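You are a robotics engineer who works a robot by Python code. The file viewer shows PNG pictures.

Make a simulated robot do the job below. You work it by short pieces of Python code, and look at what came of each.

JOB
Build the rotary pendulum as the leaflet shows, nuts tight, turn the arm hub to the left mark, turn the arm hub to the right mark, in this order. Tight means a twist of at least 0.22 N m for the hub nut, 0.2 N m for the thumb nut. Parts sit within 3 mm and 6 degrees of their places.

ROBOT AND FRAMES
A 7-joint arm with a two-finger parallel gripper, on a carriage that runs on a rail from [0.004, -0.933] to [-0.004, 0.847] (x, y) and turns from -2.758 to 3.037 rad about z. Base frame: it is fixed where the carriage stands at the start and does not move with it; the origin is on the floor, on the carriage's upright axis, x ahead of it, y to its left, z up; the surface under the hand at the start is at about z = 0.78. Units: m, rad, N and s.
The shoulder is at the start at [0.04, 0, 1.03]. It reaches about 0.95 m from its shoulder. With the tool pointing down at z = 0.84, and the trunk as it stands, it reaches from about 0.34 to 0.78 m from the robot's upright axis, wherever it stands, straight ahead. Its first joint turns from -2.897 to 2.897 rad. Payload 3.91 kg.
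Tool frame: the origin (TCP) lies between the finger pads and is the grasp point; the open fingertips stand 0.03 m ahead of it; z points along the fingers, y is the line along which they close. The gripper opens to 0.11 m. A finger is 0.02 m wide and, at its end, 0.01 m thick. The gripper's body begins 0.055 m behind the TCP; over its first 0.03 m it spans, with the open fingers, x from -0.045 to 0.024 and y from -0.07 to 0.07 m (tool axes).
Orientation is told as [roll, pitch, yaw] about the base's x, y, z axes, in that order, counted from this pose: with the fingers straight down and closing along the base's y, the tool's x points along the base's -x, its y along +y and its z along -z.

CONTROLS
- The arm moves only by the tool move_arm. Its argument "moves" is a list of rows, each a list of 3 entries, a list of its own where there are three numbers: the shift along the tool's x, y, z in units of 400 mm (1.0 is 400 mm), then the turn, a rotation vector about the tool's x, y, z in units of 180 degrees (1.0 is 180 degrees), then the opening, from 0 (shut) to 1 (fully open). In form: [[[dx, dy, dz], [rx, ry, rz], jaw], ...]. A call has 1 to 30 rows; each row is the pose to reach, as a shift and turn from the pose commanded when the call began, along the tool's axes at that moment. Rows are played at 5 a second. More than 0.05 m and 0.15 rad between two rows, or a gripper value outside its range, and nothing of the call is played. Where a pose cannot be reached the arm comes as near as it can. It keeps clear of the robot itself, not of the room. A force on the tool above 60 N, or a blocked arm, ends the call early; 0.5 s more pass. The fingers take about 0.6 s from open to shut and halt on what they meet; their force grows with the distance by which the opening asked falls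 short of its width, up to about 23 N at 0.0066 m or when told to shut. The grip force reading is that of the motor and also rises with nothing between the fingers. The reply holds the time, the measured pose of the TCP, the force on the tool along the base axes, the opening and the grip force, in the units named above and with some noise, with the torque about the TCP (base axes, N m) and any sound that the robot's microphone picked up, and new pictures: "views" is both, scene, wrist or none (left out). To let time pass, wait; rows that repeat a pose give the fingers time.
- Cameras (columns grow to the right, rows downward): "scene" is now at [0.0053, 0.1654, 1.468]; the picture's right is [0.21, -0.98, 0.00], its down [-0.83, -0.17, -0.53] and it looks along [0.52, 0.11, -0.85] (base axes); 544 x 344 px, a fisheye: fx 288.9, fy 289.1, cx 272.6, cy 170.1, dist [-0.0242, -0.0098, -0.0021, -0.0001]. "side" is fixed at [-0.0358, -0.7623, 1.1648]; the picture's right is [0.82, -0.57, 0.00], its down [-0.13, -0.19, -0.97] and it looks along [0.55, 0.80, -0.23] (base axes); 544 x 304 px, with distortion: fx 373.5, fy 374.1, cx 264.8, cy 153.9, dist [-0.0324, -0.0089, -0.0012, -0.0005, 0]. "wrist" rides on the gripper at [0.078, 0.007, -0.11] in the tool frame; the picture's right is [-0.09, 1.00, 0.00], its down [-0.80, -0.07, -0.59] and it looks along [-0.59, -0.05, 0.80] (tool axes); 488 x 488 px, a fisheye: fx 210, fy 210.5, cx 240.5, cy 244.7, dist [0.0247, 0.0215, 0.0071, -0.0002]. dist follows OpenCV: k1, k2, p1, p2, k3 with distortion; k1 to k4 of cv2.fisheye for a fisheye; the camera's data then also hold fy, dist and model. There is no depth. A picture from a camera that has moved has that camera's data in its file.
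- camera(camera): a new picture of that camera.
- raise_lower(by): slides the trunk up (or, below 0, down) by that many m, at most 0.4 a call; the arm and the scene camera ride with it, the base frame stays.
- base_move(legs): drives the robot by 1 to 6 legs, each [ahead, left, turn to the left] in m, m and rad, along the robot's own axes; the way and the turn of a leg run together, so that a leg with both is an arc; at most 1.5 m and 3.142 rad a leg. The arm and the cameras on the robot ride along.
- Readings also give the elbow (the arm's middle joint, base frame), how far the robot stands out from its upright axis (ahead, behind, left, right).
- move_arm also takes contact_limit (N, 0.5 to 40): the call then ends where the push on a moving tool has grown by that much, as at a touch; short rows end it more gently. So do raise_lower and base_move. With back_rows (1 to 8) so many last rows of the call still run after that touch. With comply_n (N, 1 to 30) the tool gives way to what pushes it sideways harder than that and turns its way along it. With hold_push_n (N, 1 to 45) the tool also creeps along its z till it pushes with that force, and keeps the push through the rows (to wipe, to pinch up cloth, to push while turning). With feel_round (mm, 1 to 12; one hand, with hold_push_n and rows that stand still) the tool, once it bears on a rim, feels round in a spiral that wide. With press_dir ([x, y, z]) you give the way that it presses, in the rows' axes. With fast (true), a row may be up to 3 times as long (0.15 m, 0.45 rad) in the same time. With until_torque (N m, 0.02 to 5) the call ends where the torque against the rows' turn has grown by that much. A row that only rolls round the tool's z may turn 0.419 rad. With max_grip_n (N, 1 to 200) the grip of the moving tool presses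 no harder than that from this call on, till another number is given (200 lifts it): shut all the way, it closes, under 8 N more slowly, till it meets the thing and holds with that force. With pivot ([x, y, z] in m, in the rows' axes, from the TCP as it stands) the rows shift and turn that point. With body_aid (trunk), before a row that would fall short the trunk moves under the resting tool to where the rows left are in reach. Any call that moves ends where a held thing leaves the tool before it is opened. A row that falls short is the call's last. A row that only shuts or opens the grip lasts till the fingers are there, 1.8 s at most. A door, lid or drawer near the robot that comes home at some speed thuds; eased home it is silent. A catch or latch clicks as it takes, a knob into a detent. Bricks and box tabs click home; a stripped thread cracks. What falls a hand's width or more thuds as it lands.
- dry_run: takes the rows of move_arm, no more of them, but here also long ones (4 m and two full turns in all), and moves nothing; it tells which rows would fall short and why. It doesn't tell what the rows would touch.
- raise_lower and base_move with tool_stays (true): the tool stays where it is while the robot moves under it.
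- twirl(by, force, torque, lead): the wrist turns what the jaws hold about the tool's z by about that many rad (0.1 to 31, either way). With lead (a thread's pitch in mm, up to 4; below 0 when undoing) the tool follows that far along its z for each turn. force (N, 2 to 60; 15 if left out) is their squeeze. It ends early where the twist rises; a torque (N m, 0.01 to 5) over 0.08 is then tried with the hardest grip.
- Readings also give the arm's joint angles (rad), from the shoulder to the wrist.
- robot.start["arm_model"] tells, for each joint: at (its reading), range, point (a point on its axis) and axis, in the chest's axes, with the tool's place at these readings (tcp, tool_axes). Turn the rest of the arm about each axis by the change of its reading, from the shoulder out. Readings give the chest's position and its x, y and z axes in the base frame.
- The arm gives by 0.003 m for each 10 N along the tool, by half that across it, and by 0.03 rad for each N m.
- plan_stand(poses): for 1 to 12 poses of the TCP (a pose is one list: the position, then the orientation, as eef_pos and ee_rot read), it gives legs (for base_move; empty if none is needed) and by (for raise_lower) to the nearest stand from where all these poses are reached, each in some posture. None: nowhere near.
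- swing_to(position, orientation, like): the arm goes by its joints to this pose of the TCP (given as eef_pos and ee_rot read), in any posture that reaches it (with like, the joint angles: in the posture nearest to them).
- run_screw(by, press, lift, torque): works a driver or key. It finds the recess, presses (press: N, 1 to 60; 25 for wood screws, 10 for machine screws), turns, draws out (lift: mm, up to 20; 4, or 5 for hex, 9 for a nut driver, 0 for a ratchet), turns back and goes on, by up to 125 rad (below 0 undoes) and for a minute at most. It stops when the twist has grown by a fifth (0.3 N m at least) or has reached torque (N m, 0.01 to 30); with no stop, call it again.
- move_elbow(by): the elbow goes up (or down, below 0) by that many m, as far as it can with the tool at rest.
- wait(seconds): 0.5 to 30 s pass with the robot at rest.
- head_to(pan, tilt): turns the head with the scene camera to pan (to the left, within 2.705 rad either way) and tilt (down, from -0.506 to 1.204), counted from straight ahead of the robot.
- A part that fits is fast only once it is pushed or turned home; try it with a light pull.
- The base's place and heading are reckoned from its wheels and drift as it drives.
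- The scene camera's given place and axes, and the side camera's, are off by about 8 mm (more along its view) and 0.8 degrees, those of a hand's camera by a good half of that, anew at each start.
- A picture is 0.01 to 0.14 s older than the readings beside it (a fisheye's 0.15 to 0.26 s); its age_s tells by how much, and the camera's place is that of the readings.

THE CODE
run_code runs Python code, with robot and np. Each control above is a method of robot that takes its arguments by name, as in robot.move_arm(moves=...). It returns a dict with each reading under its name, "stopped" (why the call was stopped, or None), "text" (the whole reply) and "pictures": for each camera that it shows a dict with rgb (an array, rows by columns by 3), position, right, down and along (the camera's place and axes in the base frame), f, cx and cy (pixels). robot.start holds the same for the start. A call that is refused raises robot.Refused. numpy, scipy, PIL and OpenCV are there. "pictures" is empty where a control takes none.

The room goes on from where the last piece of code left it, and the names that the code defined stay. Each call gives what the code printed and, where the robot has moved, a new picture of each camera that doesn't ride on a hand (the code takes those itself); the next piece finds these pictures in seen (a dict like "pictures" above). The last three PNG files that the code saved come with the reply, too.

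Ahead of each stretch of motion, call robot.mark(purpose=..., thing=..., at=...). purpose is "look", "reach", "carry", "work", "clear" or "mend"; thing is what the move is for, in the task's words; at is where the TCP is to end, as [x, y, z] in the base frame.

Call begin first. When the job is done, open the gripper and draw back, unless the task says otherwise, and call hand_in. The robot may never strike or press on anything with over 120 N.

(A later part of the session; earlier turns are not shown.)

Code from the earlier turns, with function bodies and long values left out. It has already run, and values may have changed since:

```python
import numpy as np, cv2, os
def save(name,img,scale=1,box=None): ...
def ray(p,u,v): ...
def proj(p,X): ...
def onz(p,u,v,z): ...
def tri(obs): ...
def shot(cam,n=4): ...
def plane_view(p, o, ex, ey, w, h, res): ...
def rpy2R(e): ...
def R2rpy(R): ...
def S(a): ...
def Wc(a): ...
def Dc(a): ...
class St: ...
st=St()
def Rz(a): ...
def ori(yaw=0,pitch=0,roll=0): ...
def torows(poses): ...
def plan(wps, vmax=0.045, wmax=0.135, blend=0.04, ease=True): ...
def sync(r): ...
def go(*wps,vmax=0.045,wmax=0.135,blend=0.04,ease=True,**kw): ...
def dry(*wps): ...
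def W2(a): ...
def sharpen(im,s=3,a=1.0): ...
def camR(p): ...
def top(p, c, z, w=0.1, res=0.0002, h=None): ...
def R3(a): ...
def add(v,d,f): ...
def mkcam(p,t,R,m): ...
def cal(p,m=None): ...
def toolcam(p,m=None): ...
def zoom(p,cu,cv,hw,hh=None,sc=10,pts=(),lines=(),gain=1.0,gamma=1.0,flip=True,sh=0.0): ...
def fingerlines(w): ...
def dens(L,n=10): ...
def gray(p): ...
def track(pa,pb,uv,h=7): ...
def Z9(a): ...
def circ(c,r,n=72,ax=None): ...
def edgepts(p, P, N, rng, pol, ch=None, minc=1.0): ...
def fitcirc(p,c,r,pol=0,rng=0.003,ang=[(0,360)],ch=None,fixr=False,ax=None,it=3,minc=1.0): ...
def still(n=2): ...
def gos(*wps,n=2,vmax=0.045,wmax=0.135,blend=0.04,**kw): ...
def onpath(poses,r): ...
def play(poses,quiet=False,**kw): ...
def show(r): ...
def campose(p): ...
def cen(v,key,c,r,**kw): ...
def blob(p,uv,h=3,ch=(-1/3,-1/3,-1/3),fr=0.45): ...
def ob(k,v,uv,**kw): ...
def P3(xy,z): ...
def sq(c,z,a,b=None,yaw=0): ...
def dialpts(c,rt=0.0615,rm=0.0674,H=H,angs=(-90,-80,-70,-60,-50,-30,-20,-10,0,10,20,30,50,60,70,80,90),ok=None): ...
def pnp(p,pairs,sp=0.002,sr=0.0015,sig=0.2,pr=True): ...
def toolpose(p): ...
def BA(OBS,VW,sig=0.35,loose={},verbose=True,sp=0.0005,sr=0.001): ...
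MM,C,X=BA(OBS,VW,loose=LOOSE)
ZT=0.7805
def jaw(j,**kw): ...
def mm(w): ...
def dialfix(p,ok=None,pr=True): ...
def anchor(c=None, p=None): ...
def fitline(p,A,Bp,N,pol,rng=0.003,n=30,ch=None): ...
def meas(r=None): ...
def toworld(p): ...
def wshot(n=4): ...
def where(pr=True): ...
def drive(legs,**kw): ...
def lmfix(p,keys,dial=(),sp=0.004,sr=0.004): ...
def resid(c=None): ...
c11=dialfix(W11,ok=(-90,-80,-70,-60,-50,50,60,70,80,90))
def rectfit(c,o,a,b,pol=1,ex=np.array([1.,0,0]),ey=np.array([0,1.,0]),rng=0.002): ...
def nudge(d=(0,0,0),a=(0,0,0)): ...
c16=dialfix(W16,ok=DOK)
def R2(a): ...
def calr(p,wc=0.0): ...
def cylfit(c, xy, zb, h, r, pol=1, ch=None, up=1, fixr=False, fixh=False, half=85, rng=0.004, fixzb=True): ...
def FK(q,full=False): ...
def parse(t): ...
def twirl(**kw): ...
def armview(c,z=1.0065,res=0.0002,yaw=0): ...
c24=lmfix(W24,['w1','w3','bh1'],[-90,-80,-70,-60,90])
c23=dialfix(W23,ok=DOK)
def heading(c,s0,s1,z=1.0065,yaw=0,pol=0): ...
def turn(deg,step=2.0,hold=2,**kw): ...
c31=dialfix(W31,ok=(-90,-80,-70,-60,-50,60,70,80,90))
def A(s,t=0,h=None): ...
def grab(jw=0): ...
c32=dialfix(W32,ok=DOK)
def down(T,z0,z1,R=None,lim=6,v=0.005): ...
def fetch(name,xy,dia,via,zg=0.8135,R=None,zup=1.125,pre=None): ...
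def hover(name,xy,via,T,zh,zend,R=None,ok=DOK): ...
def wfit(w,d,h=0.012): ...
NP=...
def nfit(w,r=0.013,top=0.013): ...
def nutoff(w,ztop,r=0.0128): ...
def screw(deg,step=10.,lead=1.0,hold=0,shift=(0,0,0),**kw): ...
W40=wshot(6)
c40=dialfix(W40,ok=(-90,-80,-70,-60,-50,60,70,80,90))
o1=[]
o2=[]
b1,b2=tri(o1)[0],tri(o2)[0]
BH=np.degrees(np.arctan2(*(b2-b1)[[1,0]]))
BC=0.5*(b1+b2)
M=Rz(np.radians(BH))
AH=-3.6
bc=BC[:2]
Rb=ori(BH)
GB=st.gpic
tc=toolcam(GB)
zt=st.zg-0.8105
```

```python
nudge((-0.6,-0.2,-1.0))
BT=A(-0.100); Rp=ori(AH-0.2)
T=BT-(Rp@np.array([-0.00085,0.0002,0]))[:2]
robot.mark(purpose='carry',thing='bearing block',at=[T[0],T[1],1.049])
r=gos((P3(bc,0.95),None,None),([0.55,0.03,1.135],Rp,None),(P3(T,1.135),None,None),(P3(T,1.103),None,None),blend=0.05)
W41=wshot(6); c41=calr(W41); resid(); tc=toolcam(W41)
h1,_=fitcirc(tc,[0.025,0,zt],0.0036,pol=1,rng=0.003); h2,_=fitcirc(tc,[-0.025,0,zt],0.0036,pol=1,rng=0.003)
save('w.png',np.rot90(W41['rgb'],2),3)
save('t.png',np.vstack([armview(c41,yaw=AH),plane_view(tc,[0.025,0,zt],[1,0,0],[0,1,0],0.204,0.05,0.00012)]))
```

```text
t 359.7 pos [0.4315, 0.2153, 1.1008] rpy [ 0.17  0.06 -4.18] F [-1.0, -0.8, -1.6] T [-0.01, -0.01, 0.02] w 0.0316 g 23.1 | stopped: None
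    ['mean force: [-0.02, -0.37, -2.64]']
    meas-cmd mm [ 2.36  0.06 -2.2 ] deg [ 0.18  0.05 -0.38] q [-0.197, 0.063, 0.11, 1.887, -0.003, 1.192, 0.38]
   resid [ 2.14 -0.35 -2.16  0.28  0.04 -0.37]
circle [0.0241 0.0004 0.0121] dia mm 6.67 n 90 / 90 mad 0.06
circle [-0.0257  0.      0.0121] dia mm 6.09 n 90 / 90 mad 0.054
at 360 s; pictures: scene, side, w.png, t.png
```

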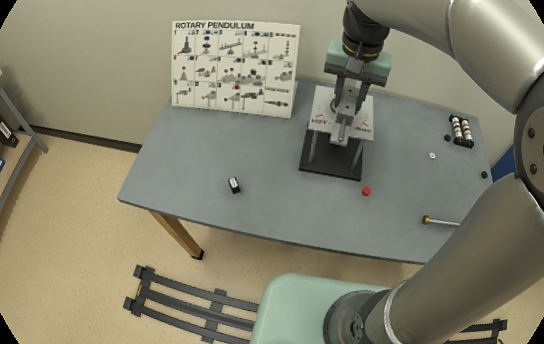

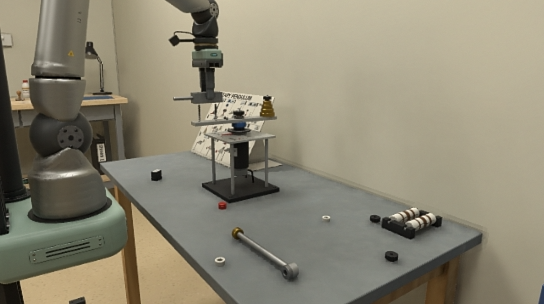

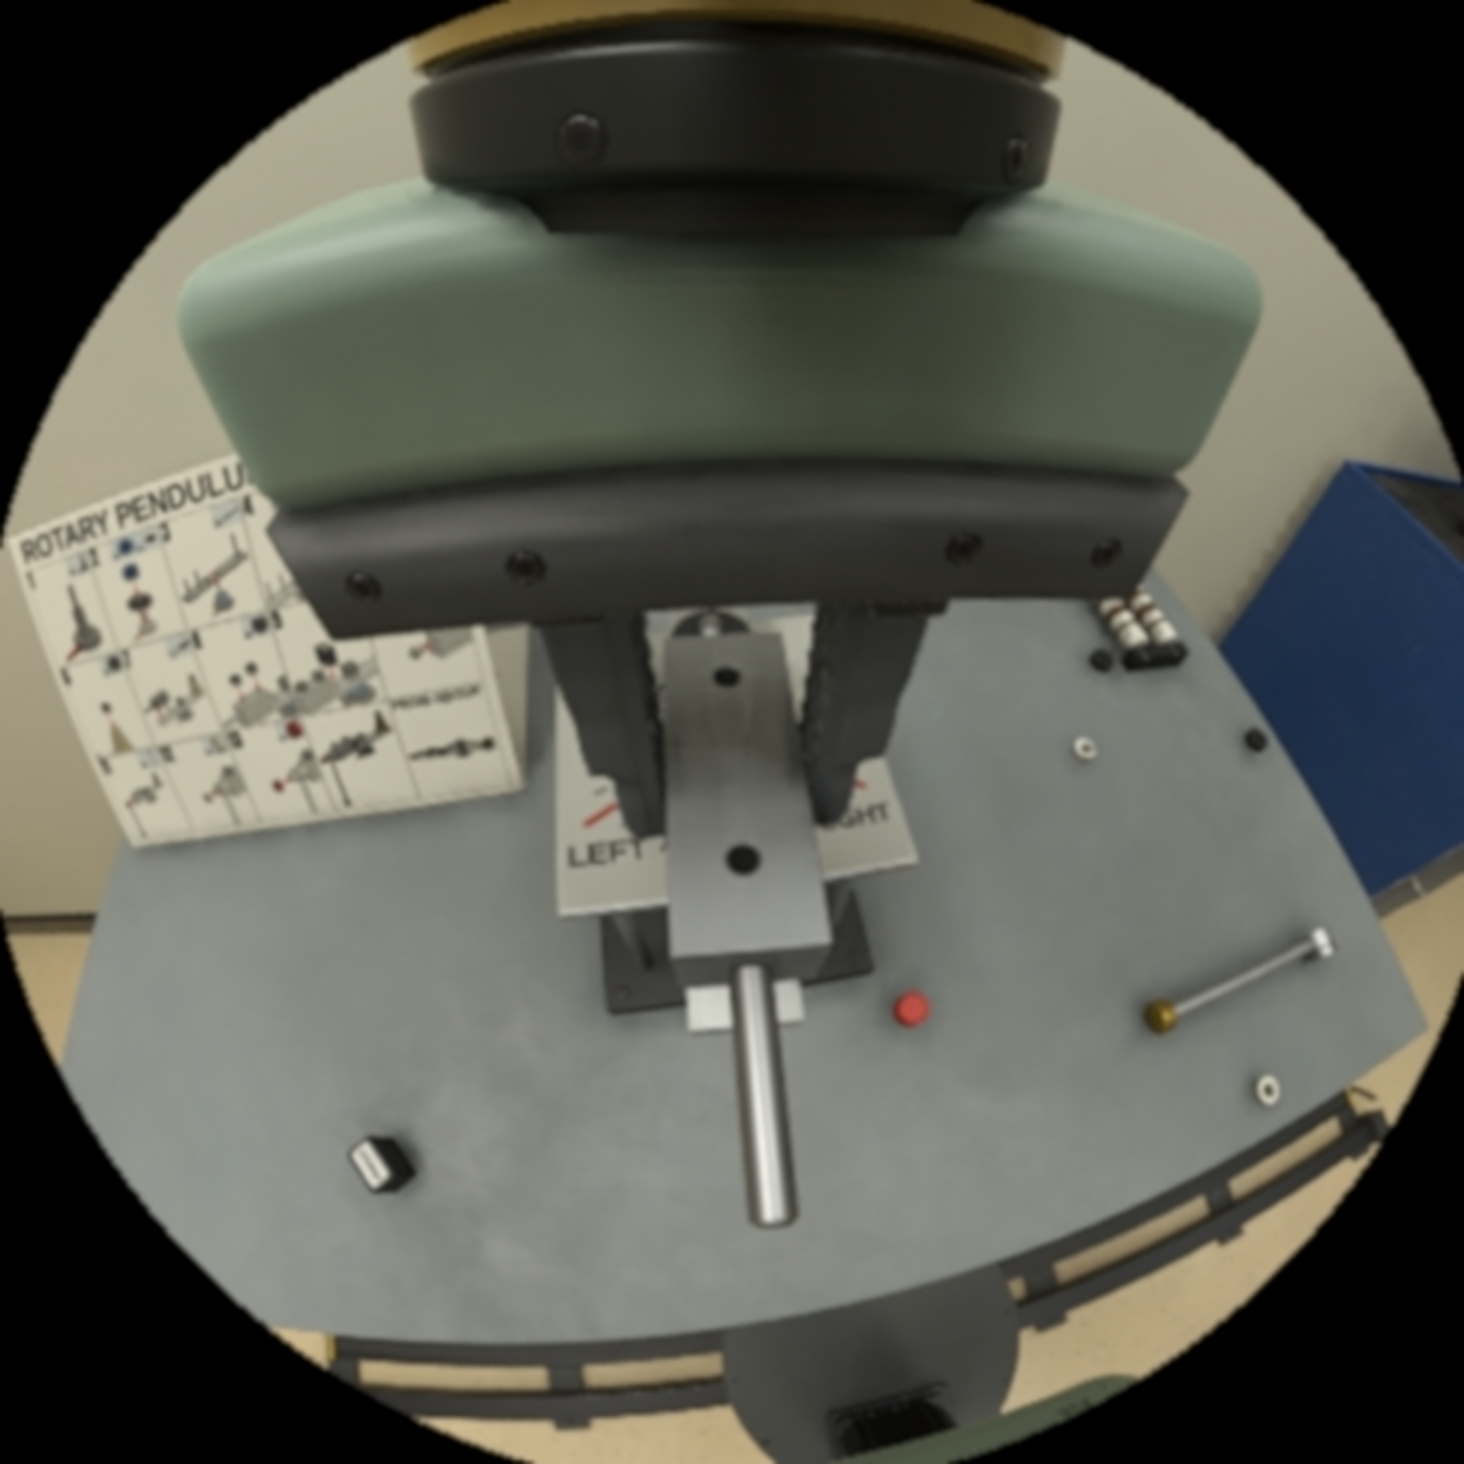

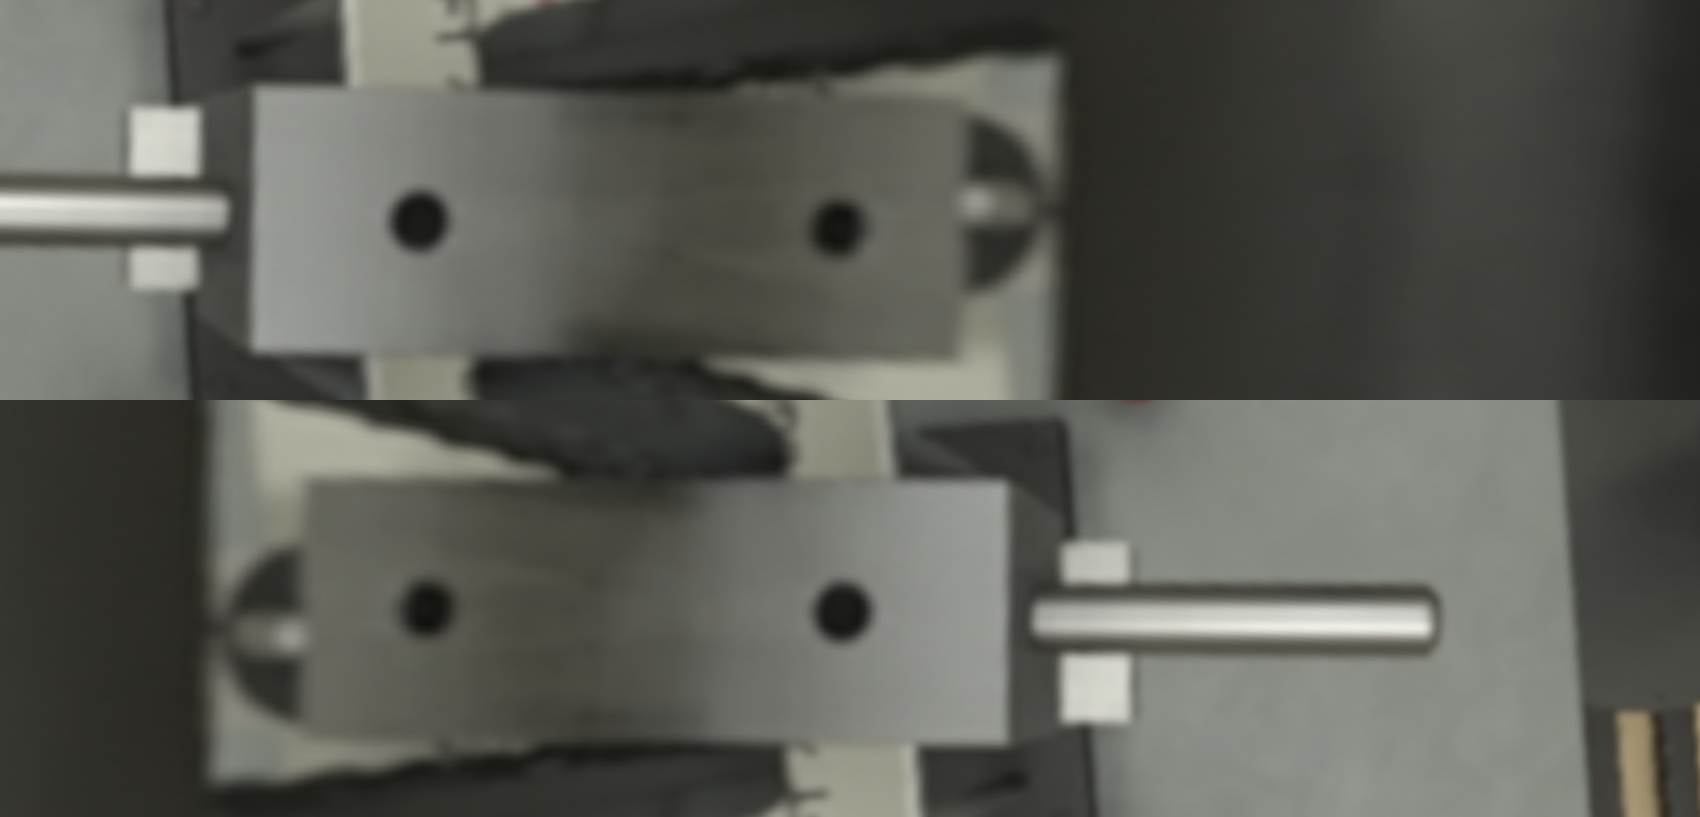

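```python
AH=-3.75
hb=[c41['t']+c41['Rt']@P3(h,0.0421) for h in (h1,h2)]
sg=[A(-0.125)+[0.0003,0],A(-0.075)+[0.0003,0]]
d=0.5*(sg[0]+sg[1])-0.5*(hb[0]+hb[1])[:2]; da=AH-np.degrees(np.arctan2(*(hb[1]-hb[0])[[1,0]]))
print(hb,sg,d*1000,da)
T=st.p[:2]+d*0.9; Rn=Rz(np.radians(da*0.8))@st.R
r=down(T,1.1025,1.044,Rn,lim=7,v=0.004)
W42=wshot(4); c42=calr(W42); resid(); print('block foot z',c42['t'][2]-0.0421)
save('t.png',armview(c42,yaw=AH))
```

```text
[array([0.4073, 0.2172, 1.0588]), array([0.4569, 0.2132, 1.0587])] [array([0.4054, 0.2173]), array([0.4553, 0.214 ])] [-1.7818  0.4204] 0.8068234937741527
t 363.7 pos [0.4283, 0.2147, 1.0487] rpy [ 0.17  0.11 -3.44] F [0.2, 0.3, -1.4] T [-0.01, 0.0, 0.0] w 0.0316 g 22.6 | stopped: stopped in row 16: the force on the tool changed by as much as was asked; the commanded pose now lies on the row's line, as far along as the tool got
    meas-cmd mm [ 0.77 -0.91 -0.  ] deg [ 0.18  0.1  -0.28] q [-0.199, 0.108, 0.112, 1.986, -0.01, 1.049, 0.372]
   resid [ 1.45 -0.7   0.01  0.22  0.14 -0.21]
block foot z 1.0066118065984462
at 364 s; pictures: scene, side, t.png
```

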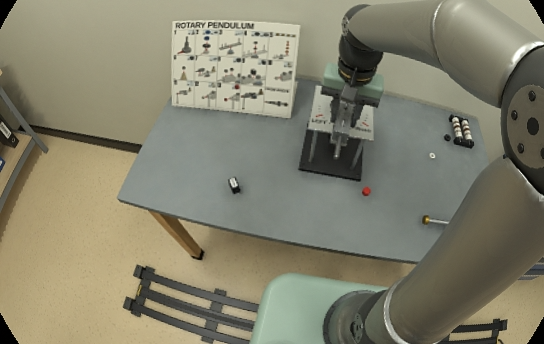

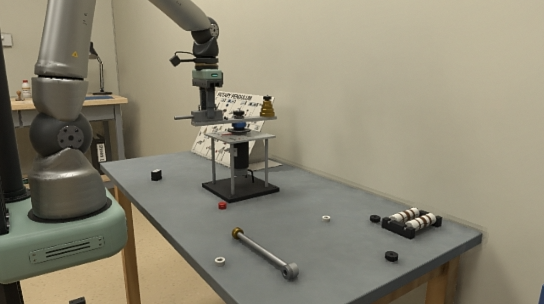

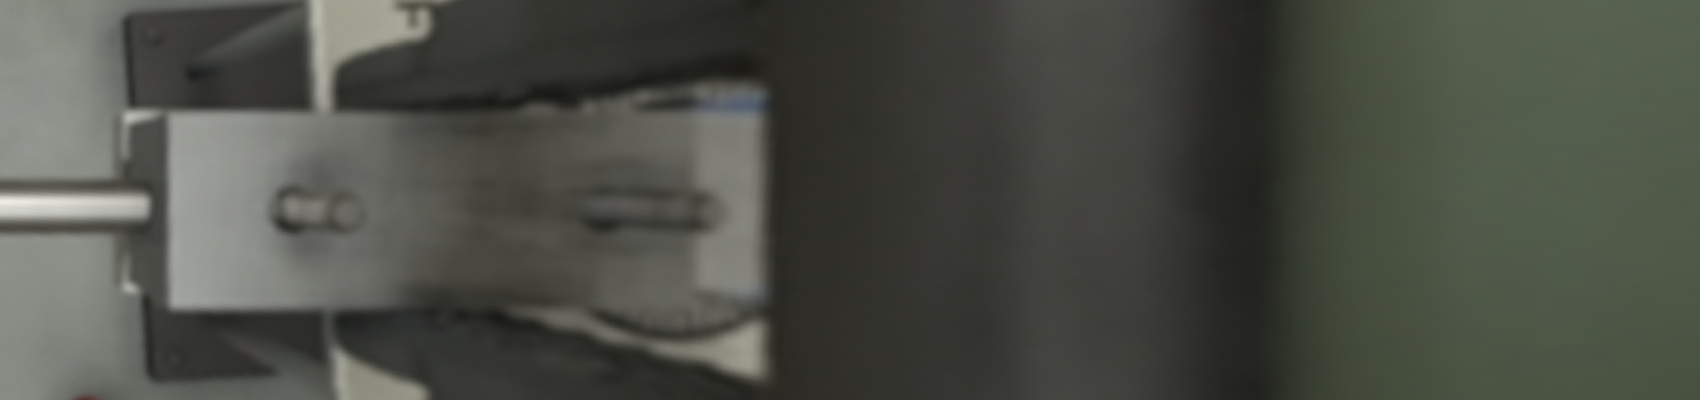

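```python
cgb=calr(GB)
def grid(im,c,w,h,res,step=0.02):
    im=np.ascontiguousarray(np.clip(im,0,255).astype(np.uint8)); Hh,Ww=im.shape[:2]
    for x in np.arange(np.ceil((c[0]-h/2)/step)*step,c[0]+h/2,step):
        v=int(Hh/2-(x-c[0])/res); cv2.line(im,(0,v),(Ww,v),(255,0,0),1); cv2.putText(im,'%.2f'%x,(2,v-2),0,0.45,(255,255,0),1)
    for y in np.arange(np.ceil((c[1]-w/2)/step)*step,c[1]+w/2,step):
        u=int(Ww/2-(y-c[1])/res); cv2.line(im,(u,0),(u,Hh),(255,0,0),1); cv2.putText(im,'%.2f'%y,(u+2,12),0,0.45,(255,255,0),1)
    return im
cc=(0.68,-0.22)
save('t.png',np.hstack([grid(top(k,cc,0.7935,0.16,0.0002,0.16)**0.7*255**0.3,cc,0.16,0.16,0.0002) for k in (cgb,c32)]))
print(onz(cgb,*R2((797,439)),0.7935), tri([(cgb,*R2((797,439)))]+[(cc_,*uv) for cc_,uv in NP['nB']]))
```

```text
[ 0.6815 -0.2004  0.7935] (array([ 0.6796, -0.1964,  0.7953]), array([0.001 , 0.0015, 0.0007, 0.001 , 0.0011]))
at 364 s; pictures: t.png
```

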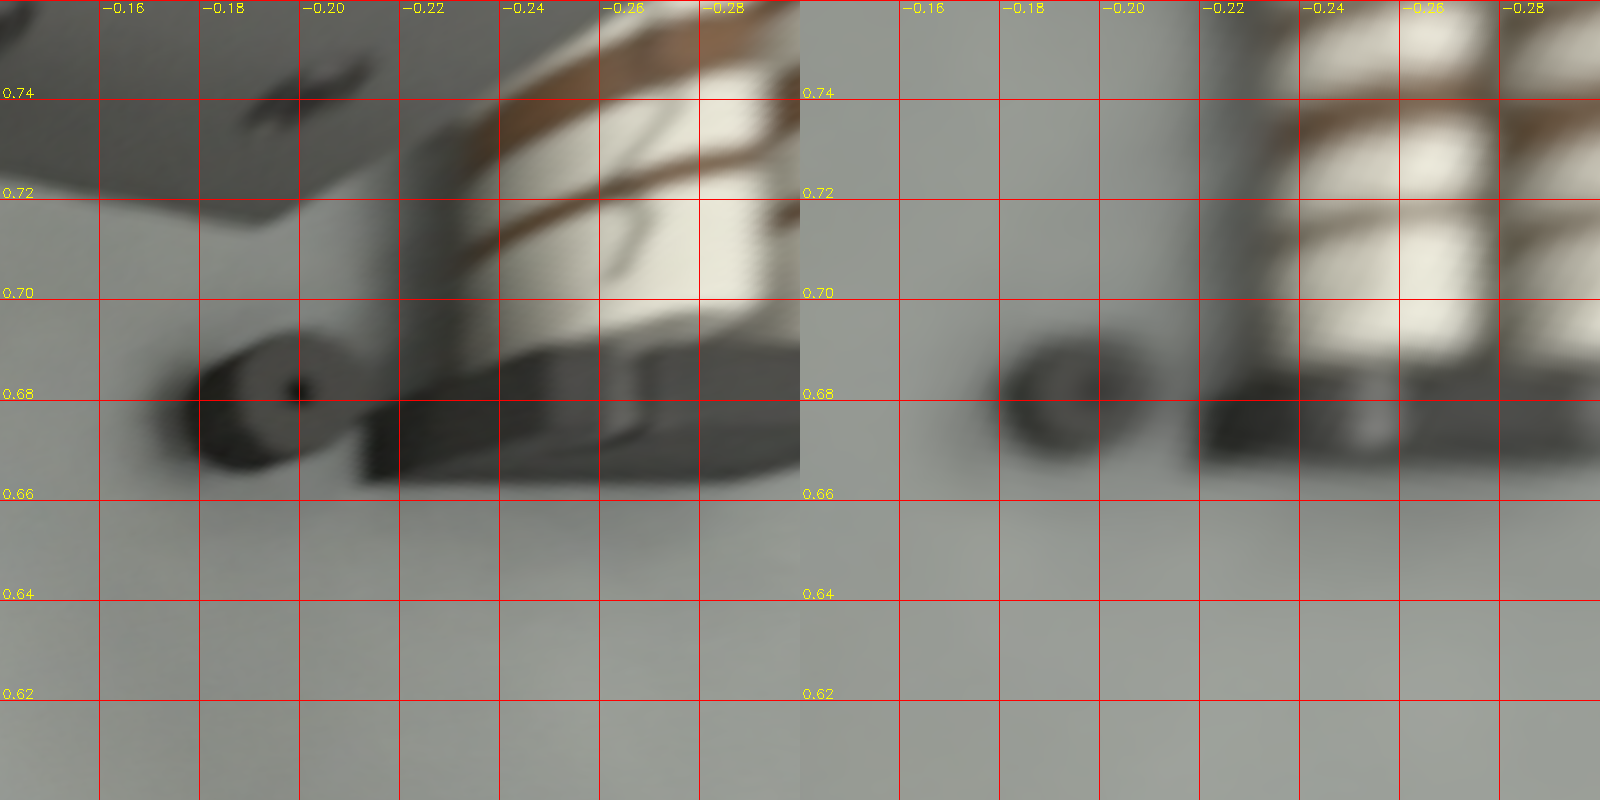

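```python
nudge((1.2,-0.4,-0.5),(0.1,0.05,-0.2))
nB=np.array([0.6796,-0.1962]); R60=ori(60)
dry((P3([0.6,-0.1],1.05),R60,0.4),(P3(nB,0.8145),R60,0.4))
fetch('thumb nut',nB,22,[0.60,-0.10,1.06],pre='bearing block',zg=0.8145,R=R60,zup=1.11)
GN=st.gpic
SB=A(-0.075)+[0.0003,0]
robot.mark(purpose='carry',thing='thumb nut',at=[SB[0],SB[1],1.074])
r=gos((P3(nB,0.94),None,None),([0.53,0.04,1.125],None,None),(P3(SB,1.125),None,None),(P3(SB,1.095),None,None),blend=0.05)
w=wshot(6); c=calr(w); resid()
xin=nfit(w,r=0.0125,top=0.015)
save('w.png',np.rot90(w['rgb'],2),2)
def blockview(c,z=1.0366,res=0.0001):
    M=Rz(np.radians(AH)); im=plane_view(c,P3(A(-0.100),z),M@[1,0,0],M@[0,-1,0],0.14,0.06,res)
    im=np.ascontiguousarray((255*(im/255)**0.8).astype(np.uint8))
    f=lambda s,t:(int(round(700+s/res)),int(round(300-t/res)))
    cv2.rectangle(im,f(-0.045,0.016),f(0.040,-0.016),(255,0,0),1)
    for s in(-0.025,0.025): cv2.circle(im,f(s,0),35,(0,255,0),1)
    return im
save('t2.png',np.vstack([blockview(c),blockview(c42)]))
```

```text
every row is in reach
t 368.4 pos [0.6796, -0.1949, 0.8147] rpy [-0.17  0.   60.05] F [-0.1, 0.8, 0.1] T [0.01, 0.02, -0.05] w 0.0375 g 0.0 | stopped: None
    meas-cmd mm [0.  1.3 0.2] deg [-0.09 -0.15  0.05] q [0.431, 1.155, 0.023, 0.878, -0.024, 1.108, -1.459]
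   resid [ 0.02  1.25 -0.17 -0.07 -0.09  0.12]
t 368.9 pos [0.6792, -0.1946, 0.8138] rpy [-0.17  0.   60.05] F [0.7, 0.7, 0.0] T [-0.02, 0.01, 0.02] w 0.0248 g 22.6 | stopped: None
    ['mean force: [0.0, 0.16, 0.36]']
    meas-cmd mm [-0.4  1.6 -0.7] deg [-0.09 -0.15  0.05] q [0.431, 1.155, 0.023, 0.876, -0.024, 1.108, -1.461]
   grip z 0.8145
t 372.9 pos [0.4543, 0.2136, 1.0944] rpy [-0.17  0.   60.05] F [-0.7, -0.3, -0.4] T [0.04, 0.02, 0.0] w 0.0248 g 23.0 | stopped: None
    ['mean force: [0.3, -0.11, -0.78]']
    meas-cmd mm [-0.96 -0.41 -0.6 ] deg [-0.09 -0.15  0.05] q [-0.061, 0.126, 0.246, 1.833, -0.033, 1.187, -0.733]
   resid [-1.88 -0.66 -0.19 -0.11 -0.12  0.08]
circle [0.0017 0.0003 0.019 ] dia mm 25.0 n 31 / 31 mad 0.073
at 373 s; pictures: scene, side, t.png, w.png, t2.png
```

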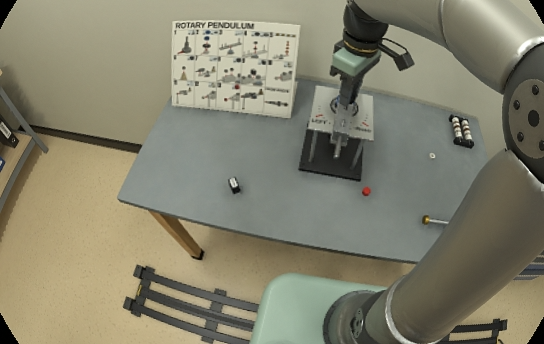

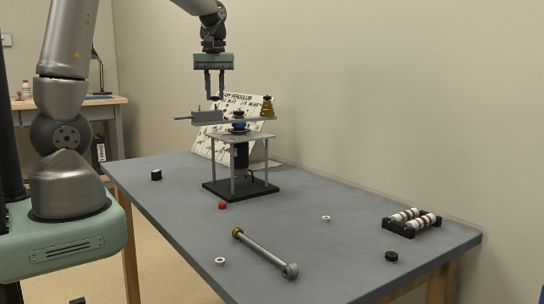

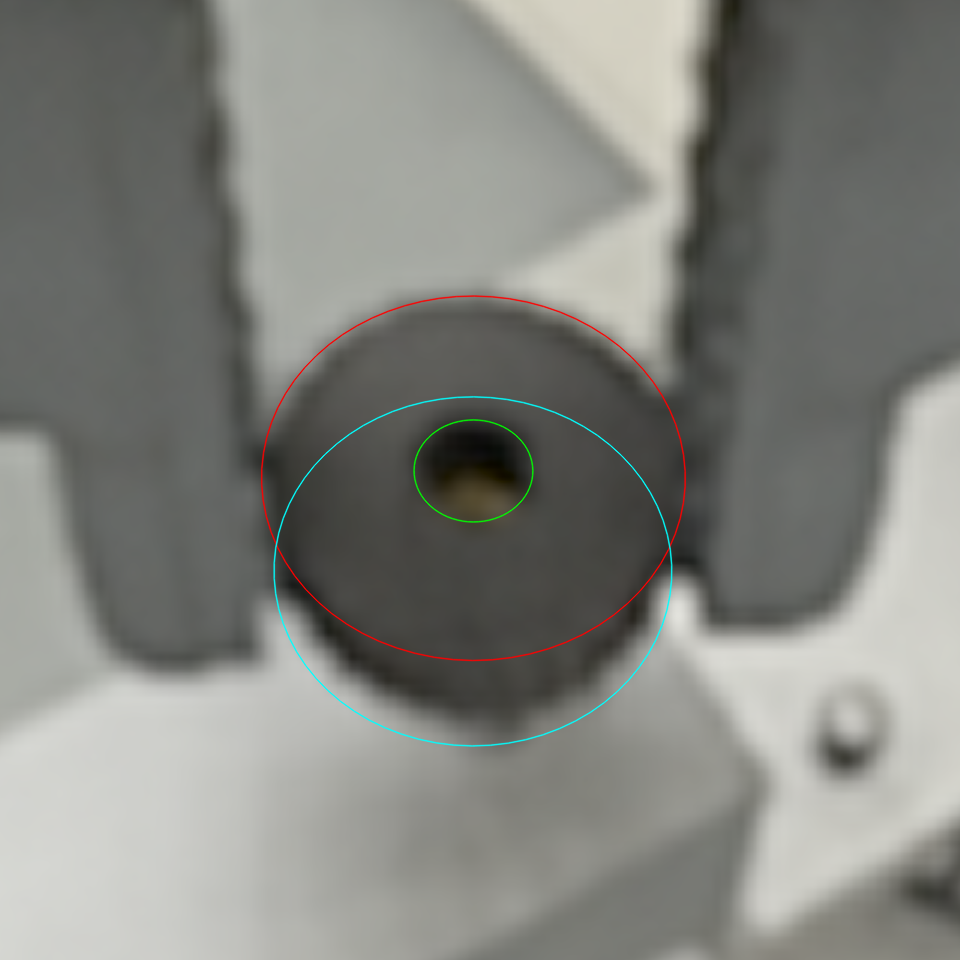

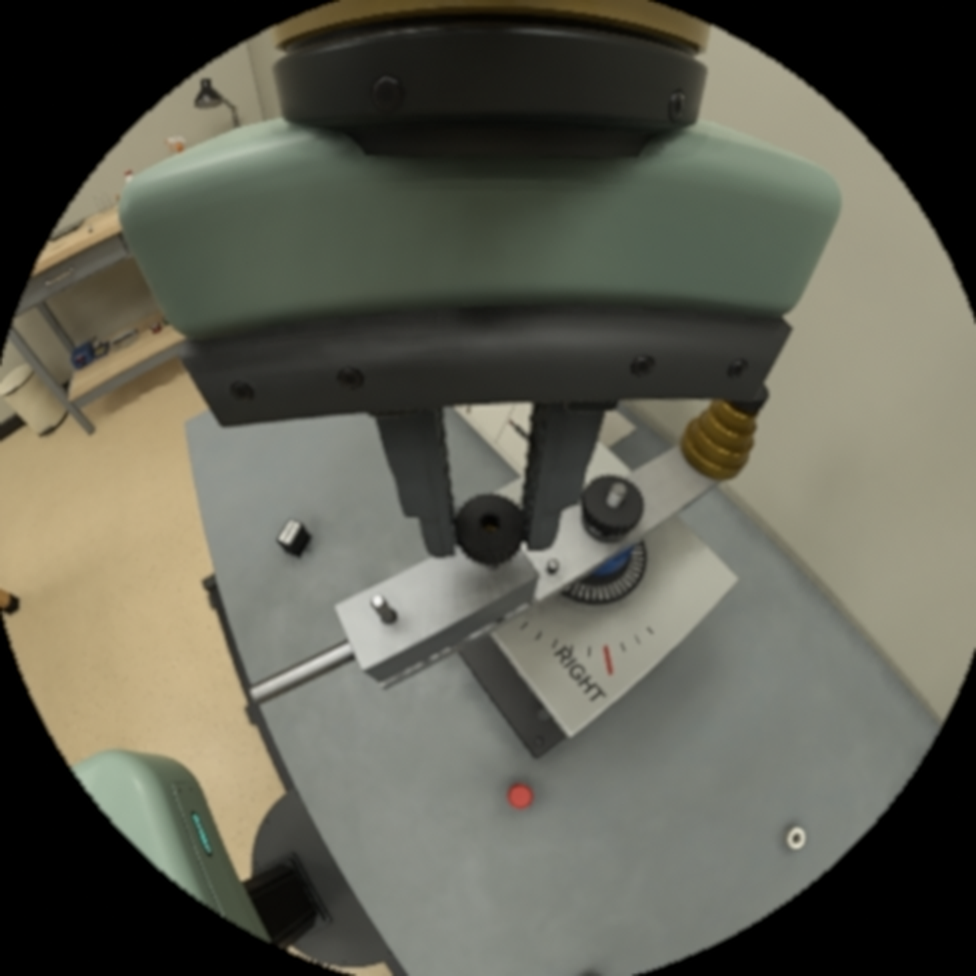

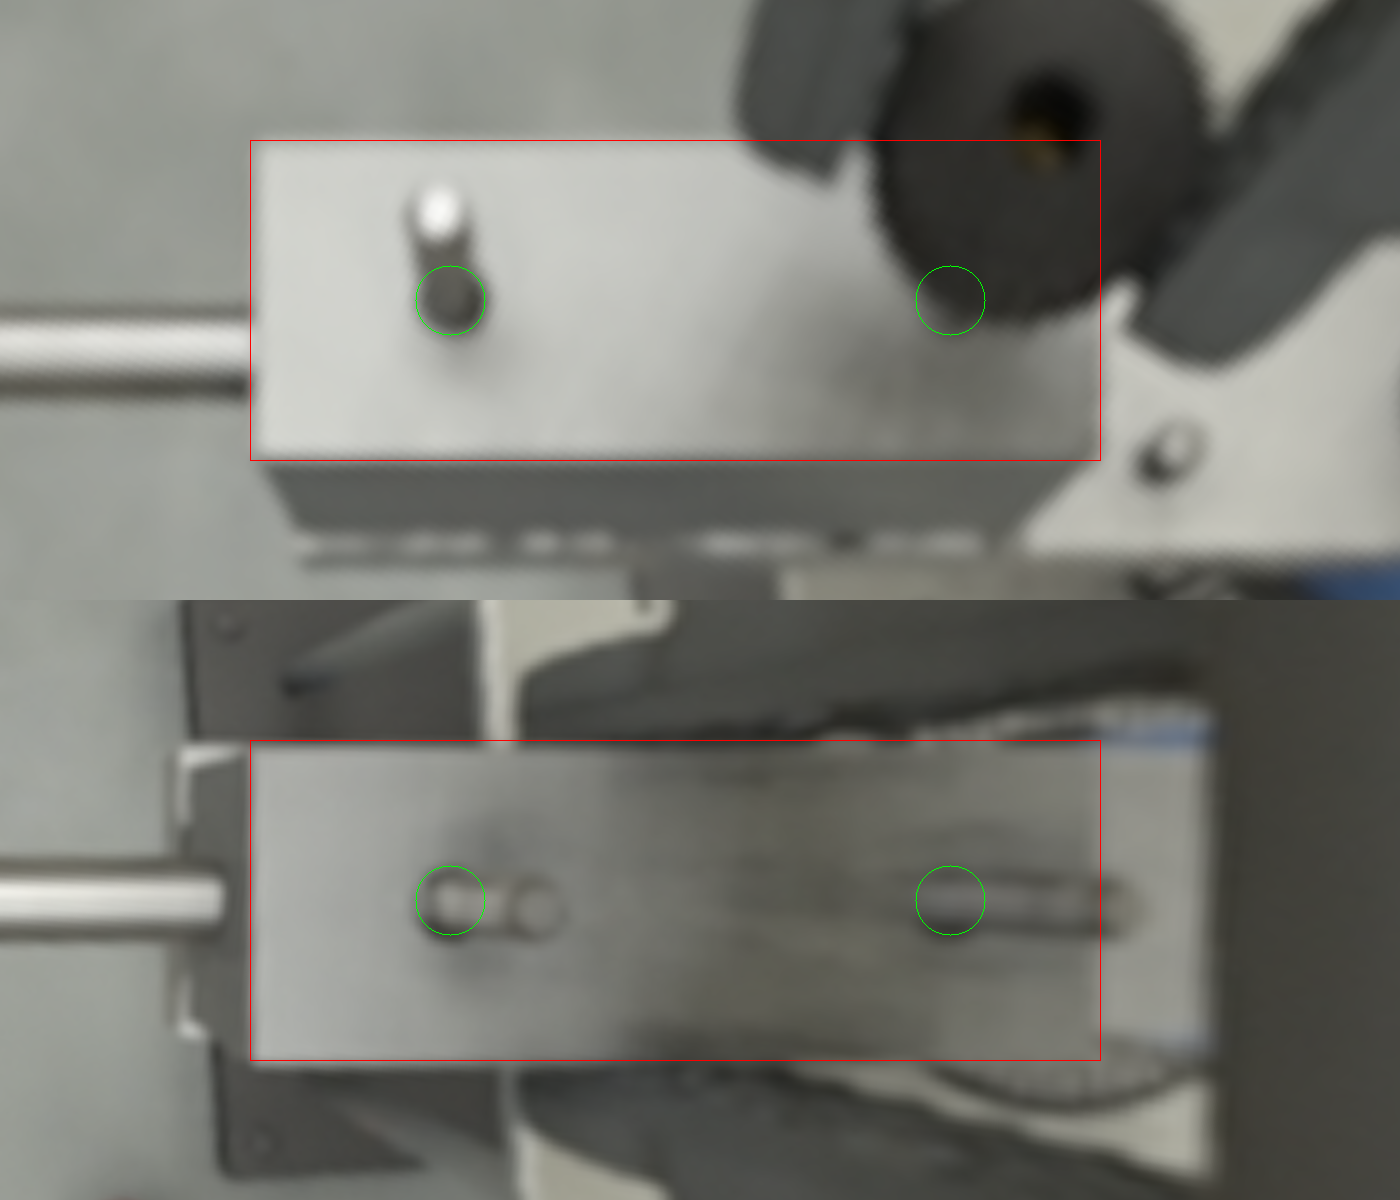

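```python
zb=st.zg-ZT
d=SB+[0,0.0001]-(c['t']+c['Rt']@np.array([0.0015,0.0003,zb]))[:2]; print(d*1000)
r=down(st.p[:2]+d*0.9,1.0935,1.069,None,lim=7,v=0.003)
w=wshot(4); c=calr(w); resid(); print('nut foot z',c['t'][2]-zb, 'nut-stud mm',((c['t']+c['Rt']@np.array([0.0015,0.0003,zb]))[:2]-SB)*1000)
save('t2.png',blockview(c)); save('t.png',zoom(c,242,225,40,sc=12,sh=0.6,gamma=0.6,lines=[circ(P3(SB,1.055),0.003)]))
```

```text
[2.8121 1.9792]
t 374.7 pos [0.4556, 0.215, 1.0854] rpy [ 0.11  0.17 60.05] F [-2.9, -0.5, -1.2] T [0.0, 0.08, 0.01] w 0.0248 g 22.4 | stopped: stopped in row 7: the force on the tool changed by as much as was asked; the commanded pose now lies on the row's line, as far along as the tool got
    meas-cmd mm [-2.19 -0.79  0.06] deg [-0.09  0.19  0.05] q [-0.065, 0.143, 0.246, 1.84, -0.038, 1.168, -0.724]
   resid [-1.71 -0.69 -0.96 -0.11  0.22  0.14]
nut foot z 1.0503314781091393 nut-stud mm [-0.3154 -0.1287]
at 375 s; pictures: scene, side, t2.png, t.png
```

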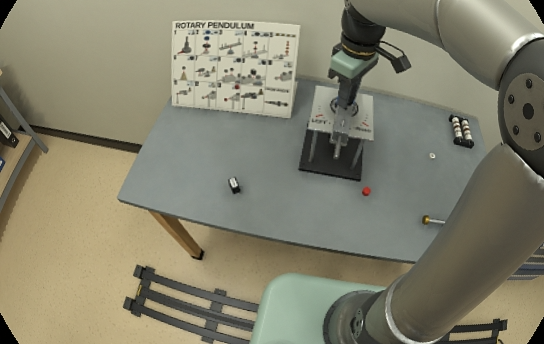

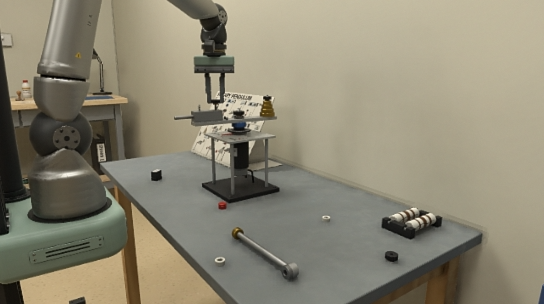

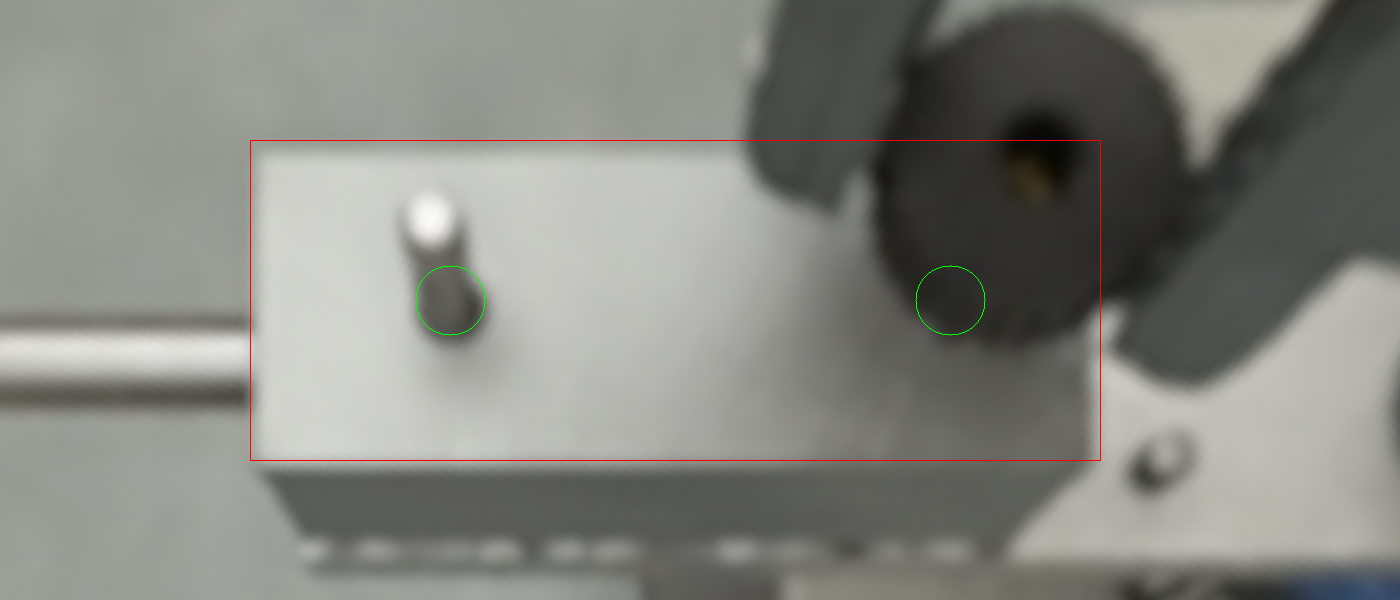

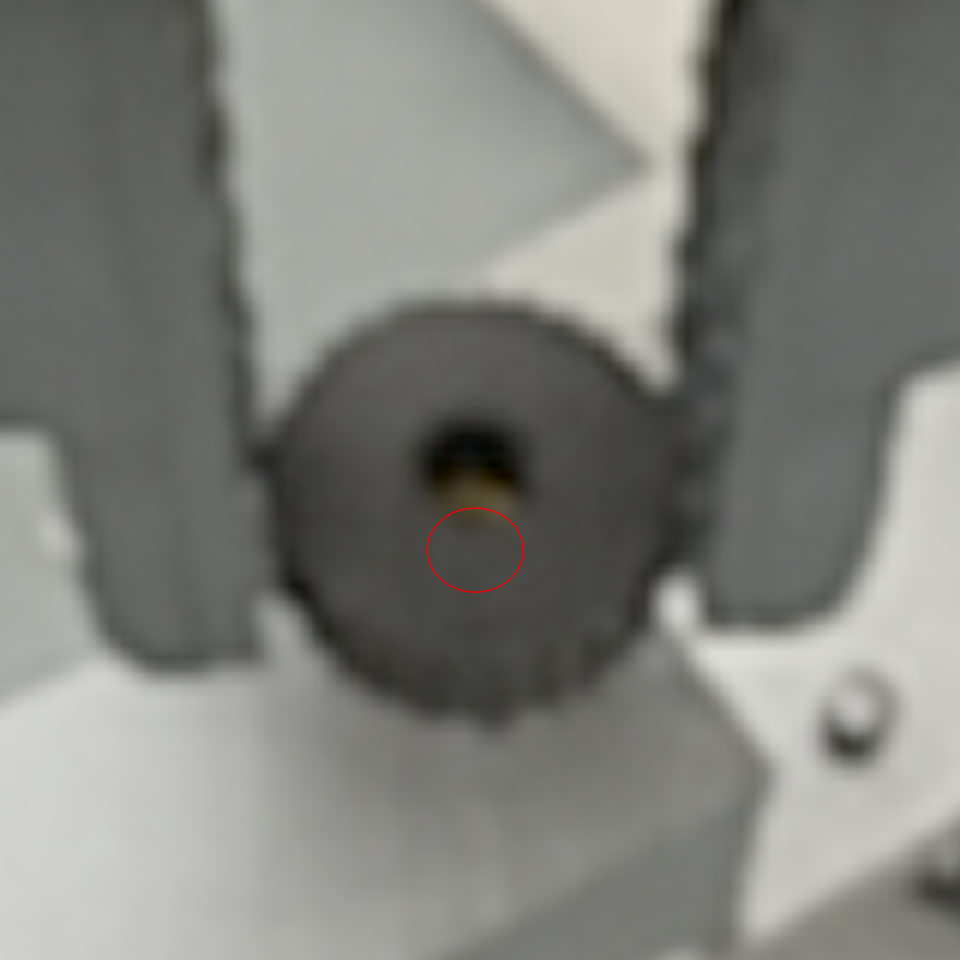

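```python
p0=st.p.copy()
r=go((p0+[-0.0007,-0.0003,0.0],None,None),(p0+[-0.0007,-0.0003,-0.016],None,None),vmax=0.002,blend=0.0002,ease=False,contact_limit=7)
w=wshot(4); c=calr(w); resid(); print('nut foot z',c['t'][2]-zb, 'nut-stud mm',((c['t']+c['Rt']@np.array([0.0015,0.0003,zb]))[:2]-SB)*1000)
save('t.png',zoom(c,242,225,40,sc=12,sh=0.6,gamma=0.6,lines=[circ(P3(SB,1.055),0.003)]))
```

```text
t 376.9 pos [0.4562, 0.2159, 1.0727] rpy [ 0.11  0.06 60.05] F [-1.4, -0.3, 1.5] T [-0.01, 0.12, 0.0] w 0.0248 g 23.0 | stopped: stopped in row 9: the force on the tool changed by as much as was asked; the commanded pose now lies on the row's line, as far along as the tool got
    meas-cmd mm [-0.89  0.41  0.  ] deg [0.01 0.13 0.05] q [-0.066, 0.152, 0.246, 1.864, -0.042, 1.134, -0.723]
   resid [-2.18  0.42  0.34  0.01  0.16  0.13]
nut foot z 1.0389837684156906 nut-stud mm [-1.4452  0.7591]
at 377 s; pictures: scene, side, t.png
```

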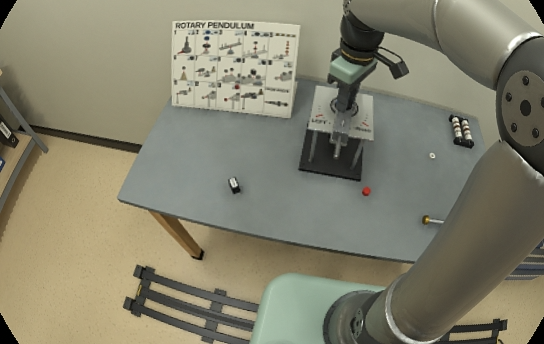

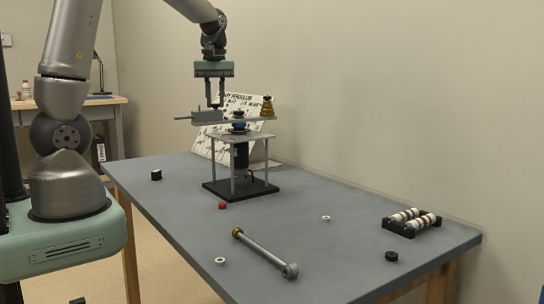

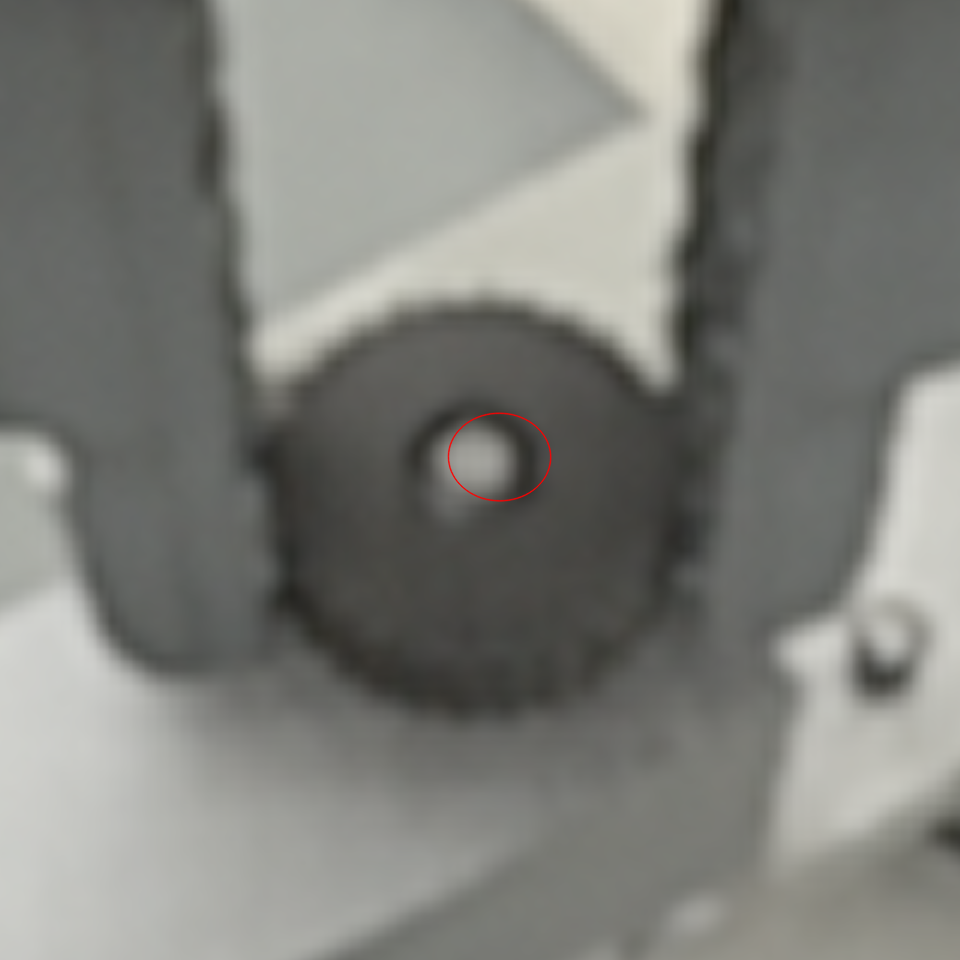

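```python
nudge((-1.3,0.0,0))
robot.mark(purpose='work',thing='thumb nut',at=[SB[0],SB[1],1.070])
jaw(mm(33),quiet=True)
r=go((st.p+st.R@np.array([0.0014,0.0002,0.0]),None,None),quiet=True); resid()
r=twirl(by=31,lead=0.8,torque=0.28)
w=wshot(4); c=calr(w); tc=toolcam(w)
save('t.png',zoom(tc,242,225,40,sc=12,sh=0.6,gamma=0.6,lines=[circ([0,0,c['t'][2]-1.055],0.003)]))
```

```text
resid [ 0.5   2.58  0.85 -0.07  0.15  0.17]
t 444.1 pos [0.454, 0.214, 1.0692] rpy [  -0.4    -0.11 -140.37] F [-0.1, 0.1, -0.4] T [0.0, -0.01, -0.01] w 0.0388 g 0.1 | stopped: None
    ['mean force: [0.11, 0.11, -0.07]', 'fingers rolled: 22.34', 'strokes: 8']
   q [-0.358, 0.145, -0.084, 1.874, 0.017, 1.126, 2.719]
at 444 s; pictures: scene, side, t.png
```

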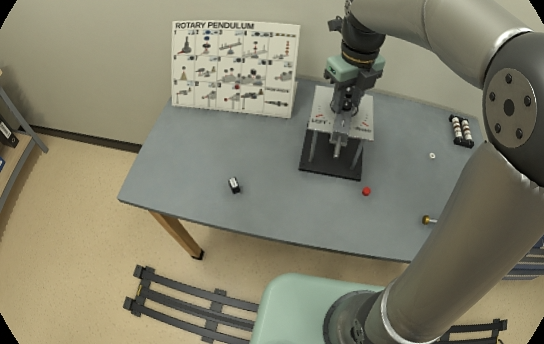

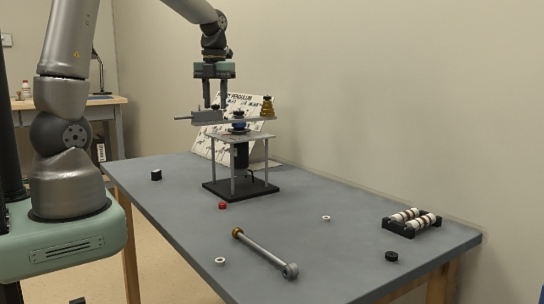

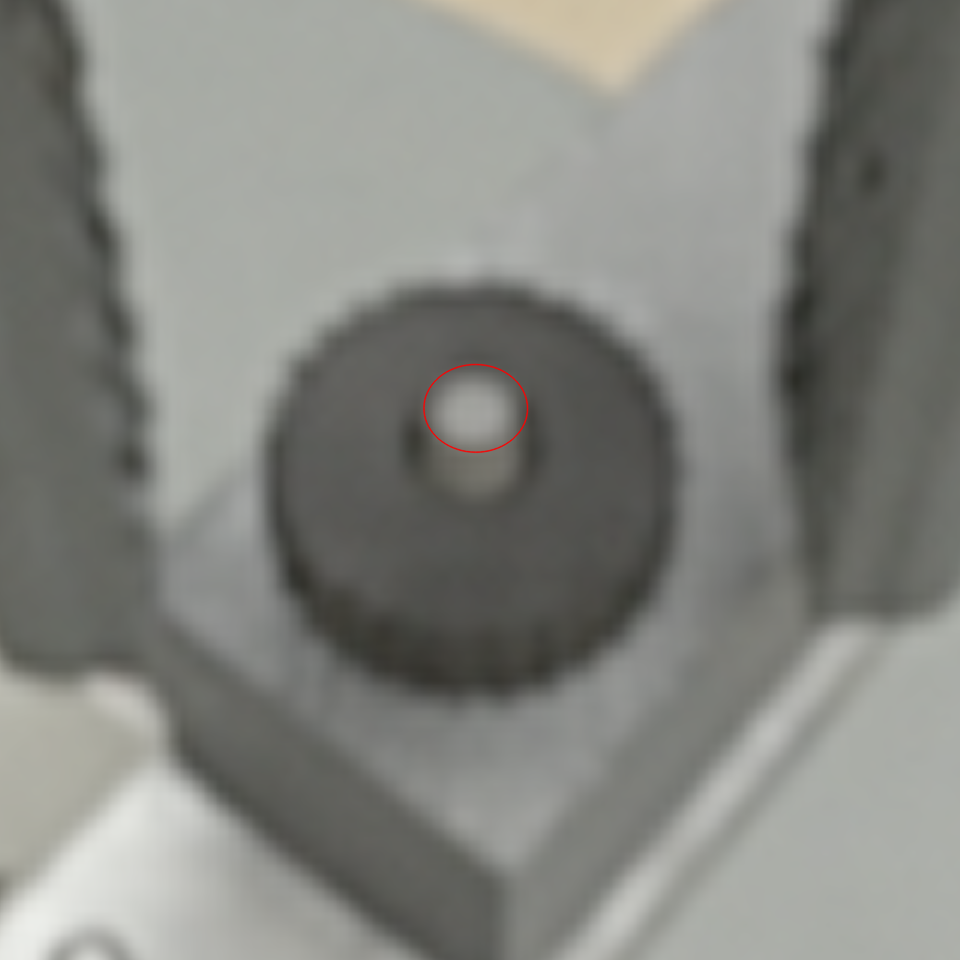

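```python
def roll(deg,step=19.,jw=None,dz=0.0,ease=True,**kw):
    jw=st.jaw if jw is None else jw
    n=int(np.ceil(abs(deg)/step+(1 if ease else 0))); w=np.ones(n)
    if ease and n>2: w[0]=w[-1]=0.5
    u=np.cumsum(w)/w.sum()
    return play([(st.p+st.R[:,2]*dz*s,st.R@Rz(np.radians(deg*s)),jw) for s in u],**kw)
r=roll(-260,jw=mm(35))
r=jaw(0)
r=roll(200,step=8,dz=0.0003,ease=False,until_torque=0.15)
```

```text
t 447.6 pos [0.4552, 0.215, 1.0693] rpy [  0.23  -0.11 119.58] F [0.6, 0.4, -0.2] T [0.03, 0.02, 0.0] w 0.035 g 0.1 | stopped: None
    meas-cmd mm [1.2 1.  0.1] deg [-0.25 -0.09 -0.05] q [-0.016, 0.154, 0.297, 1.873, -0.047, 1.126, -1.758]
t 448.1 pos [0.4548, 0.2151, 1.0692] rpy [  0.23  -0.11 119.58] F [-1.5, 0.5, -0.1] T [0.01, 0.01, -0.02] w 0.0247 g 23.1 | stopped: None
    ['mean force: [-1.0, 0.01, 0.18]']
    meas-cmd mm [0.8 1.1 0. ] deg [-0.25 -0.09 -0.05] q [-0.016, 0.154, 0.297, 1.873, -0.047, 1.127, -1.758]
t 454.0 pos [0.4547, 0.2145, 1.0699] rpy [ -0.11   0.57 -34.43] F [-0.8, 0.0, 0.7] T [0.03, 0.02, -0.05] w 0.0247 g 22.9 | stopped: stopped in row 20: the torque grew by the amount asked; the commanded pose is now the measured one
    meas-cmd mm [0. 0. 0.] deg [0. 0. 0.] q [-0.222, 0.148, 0.068, 1.871, -0.003, 1.129, 0.894]
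at 454 s; pictures: scene, side
```

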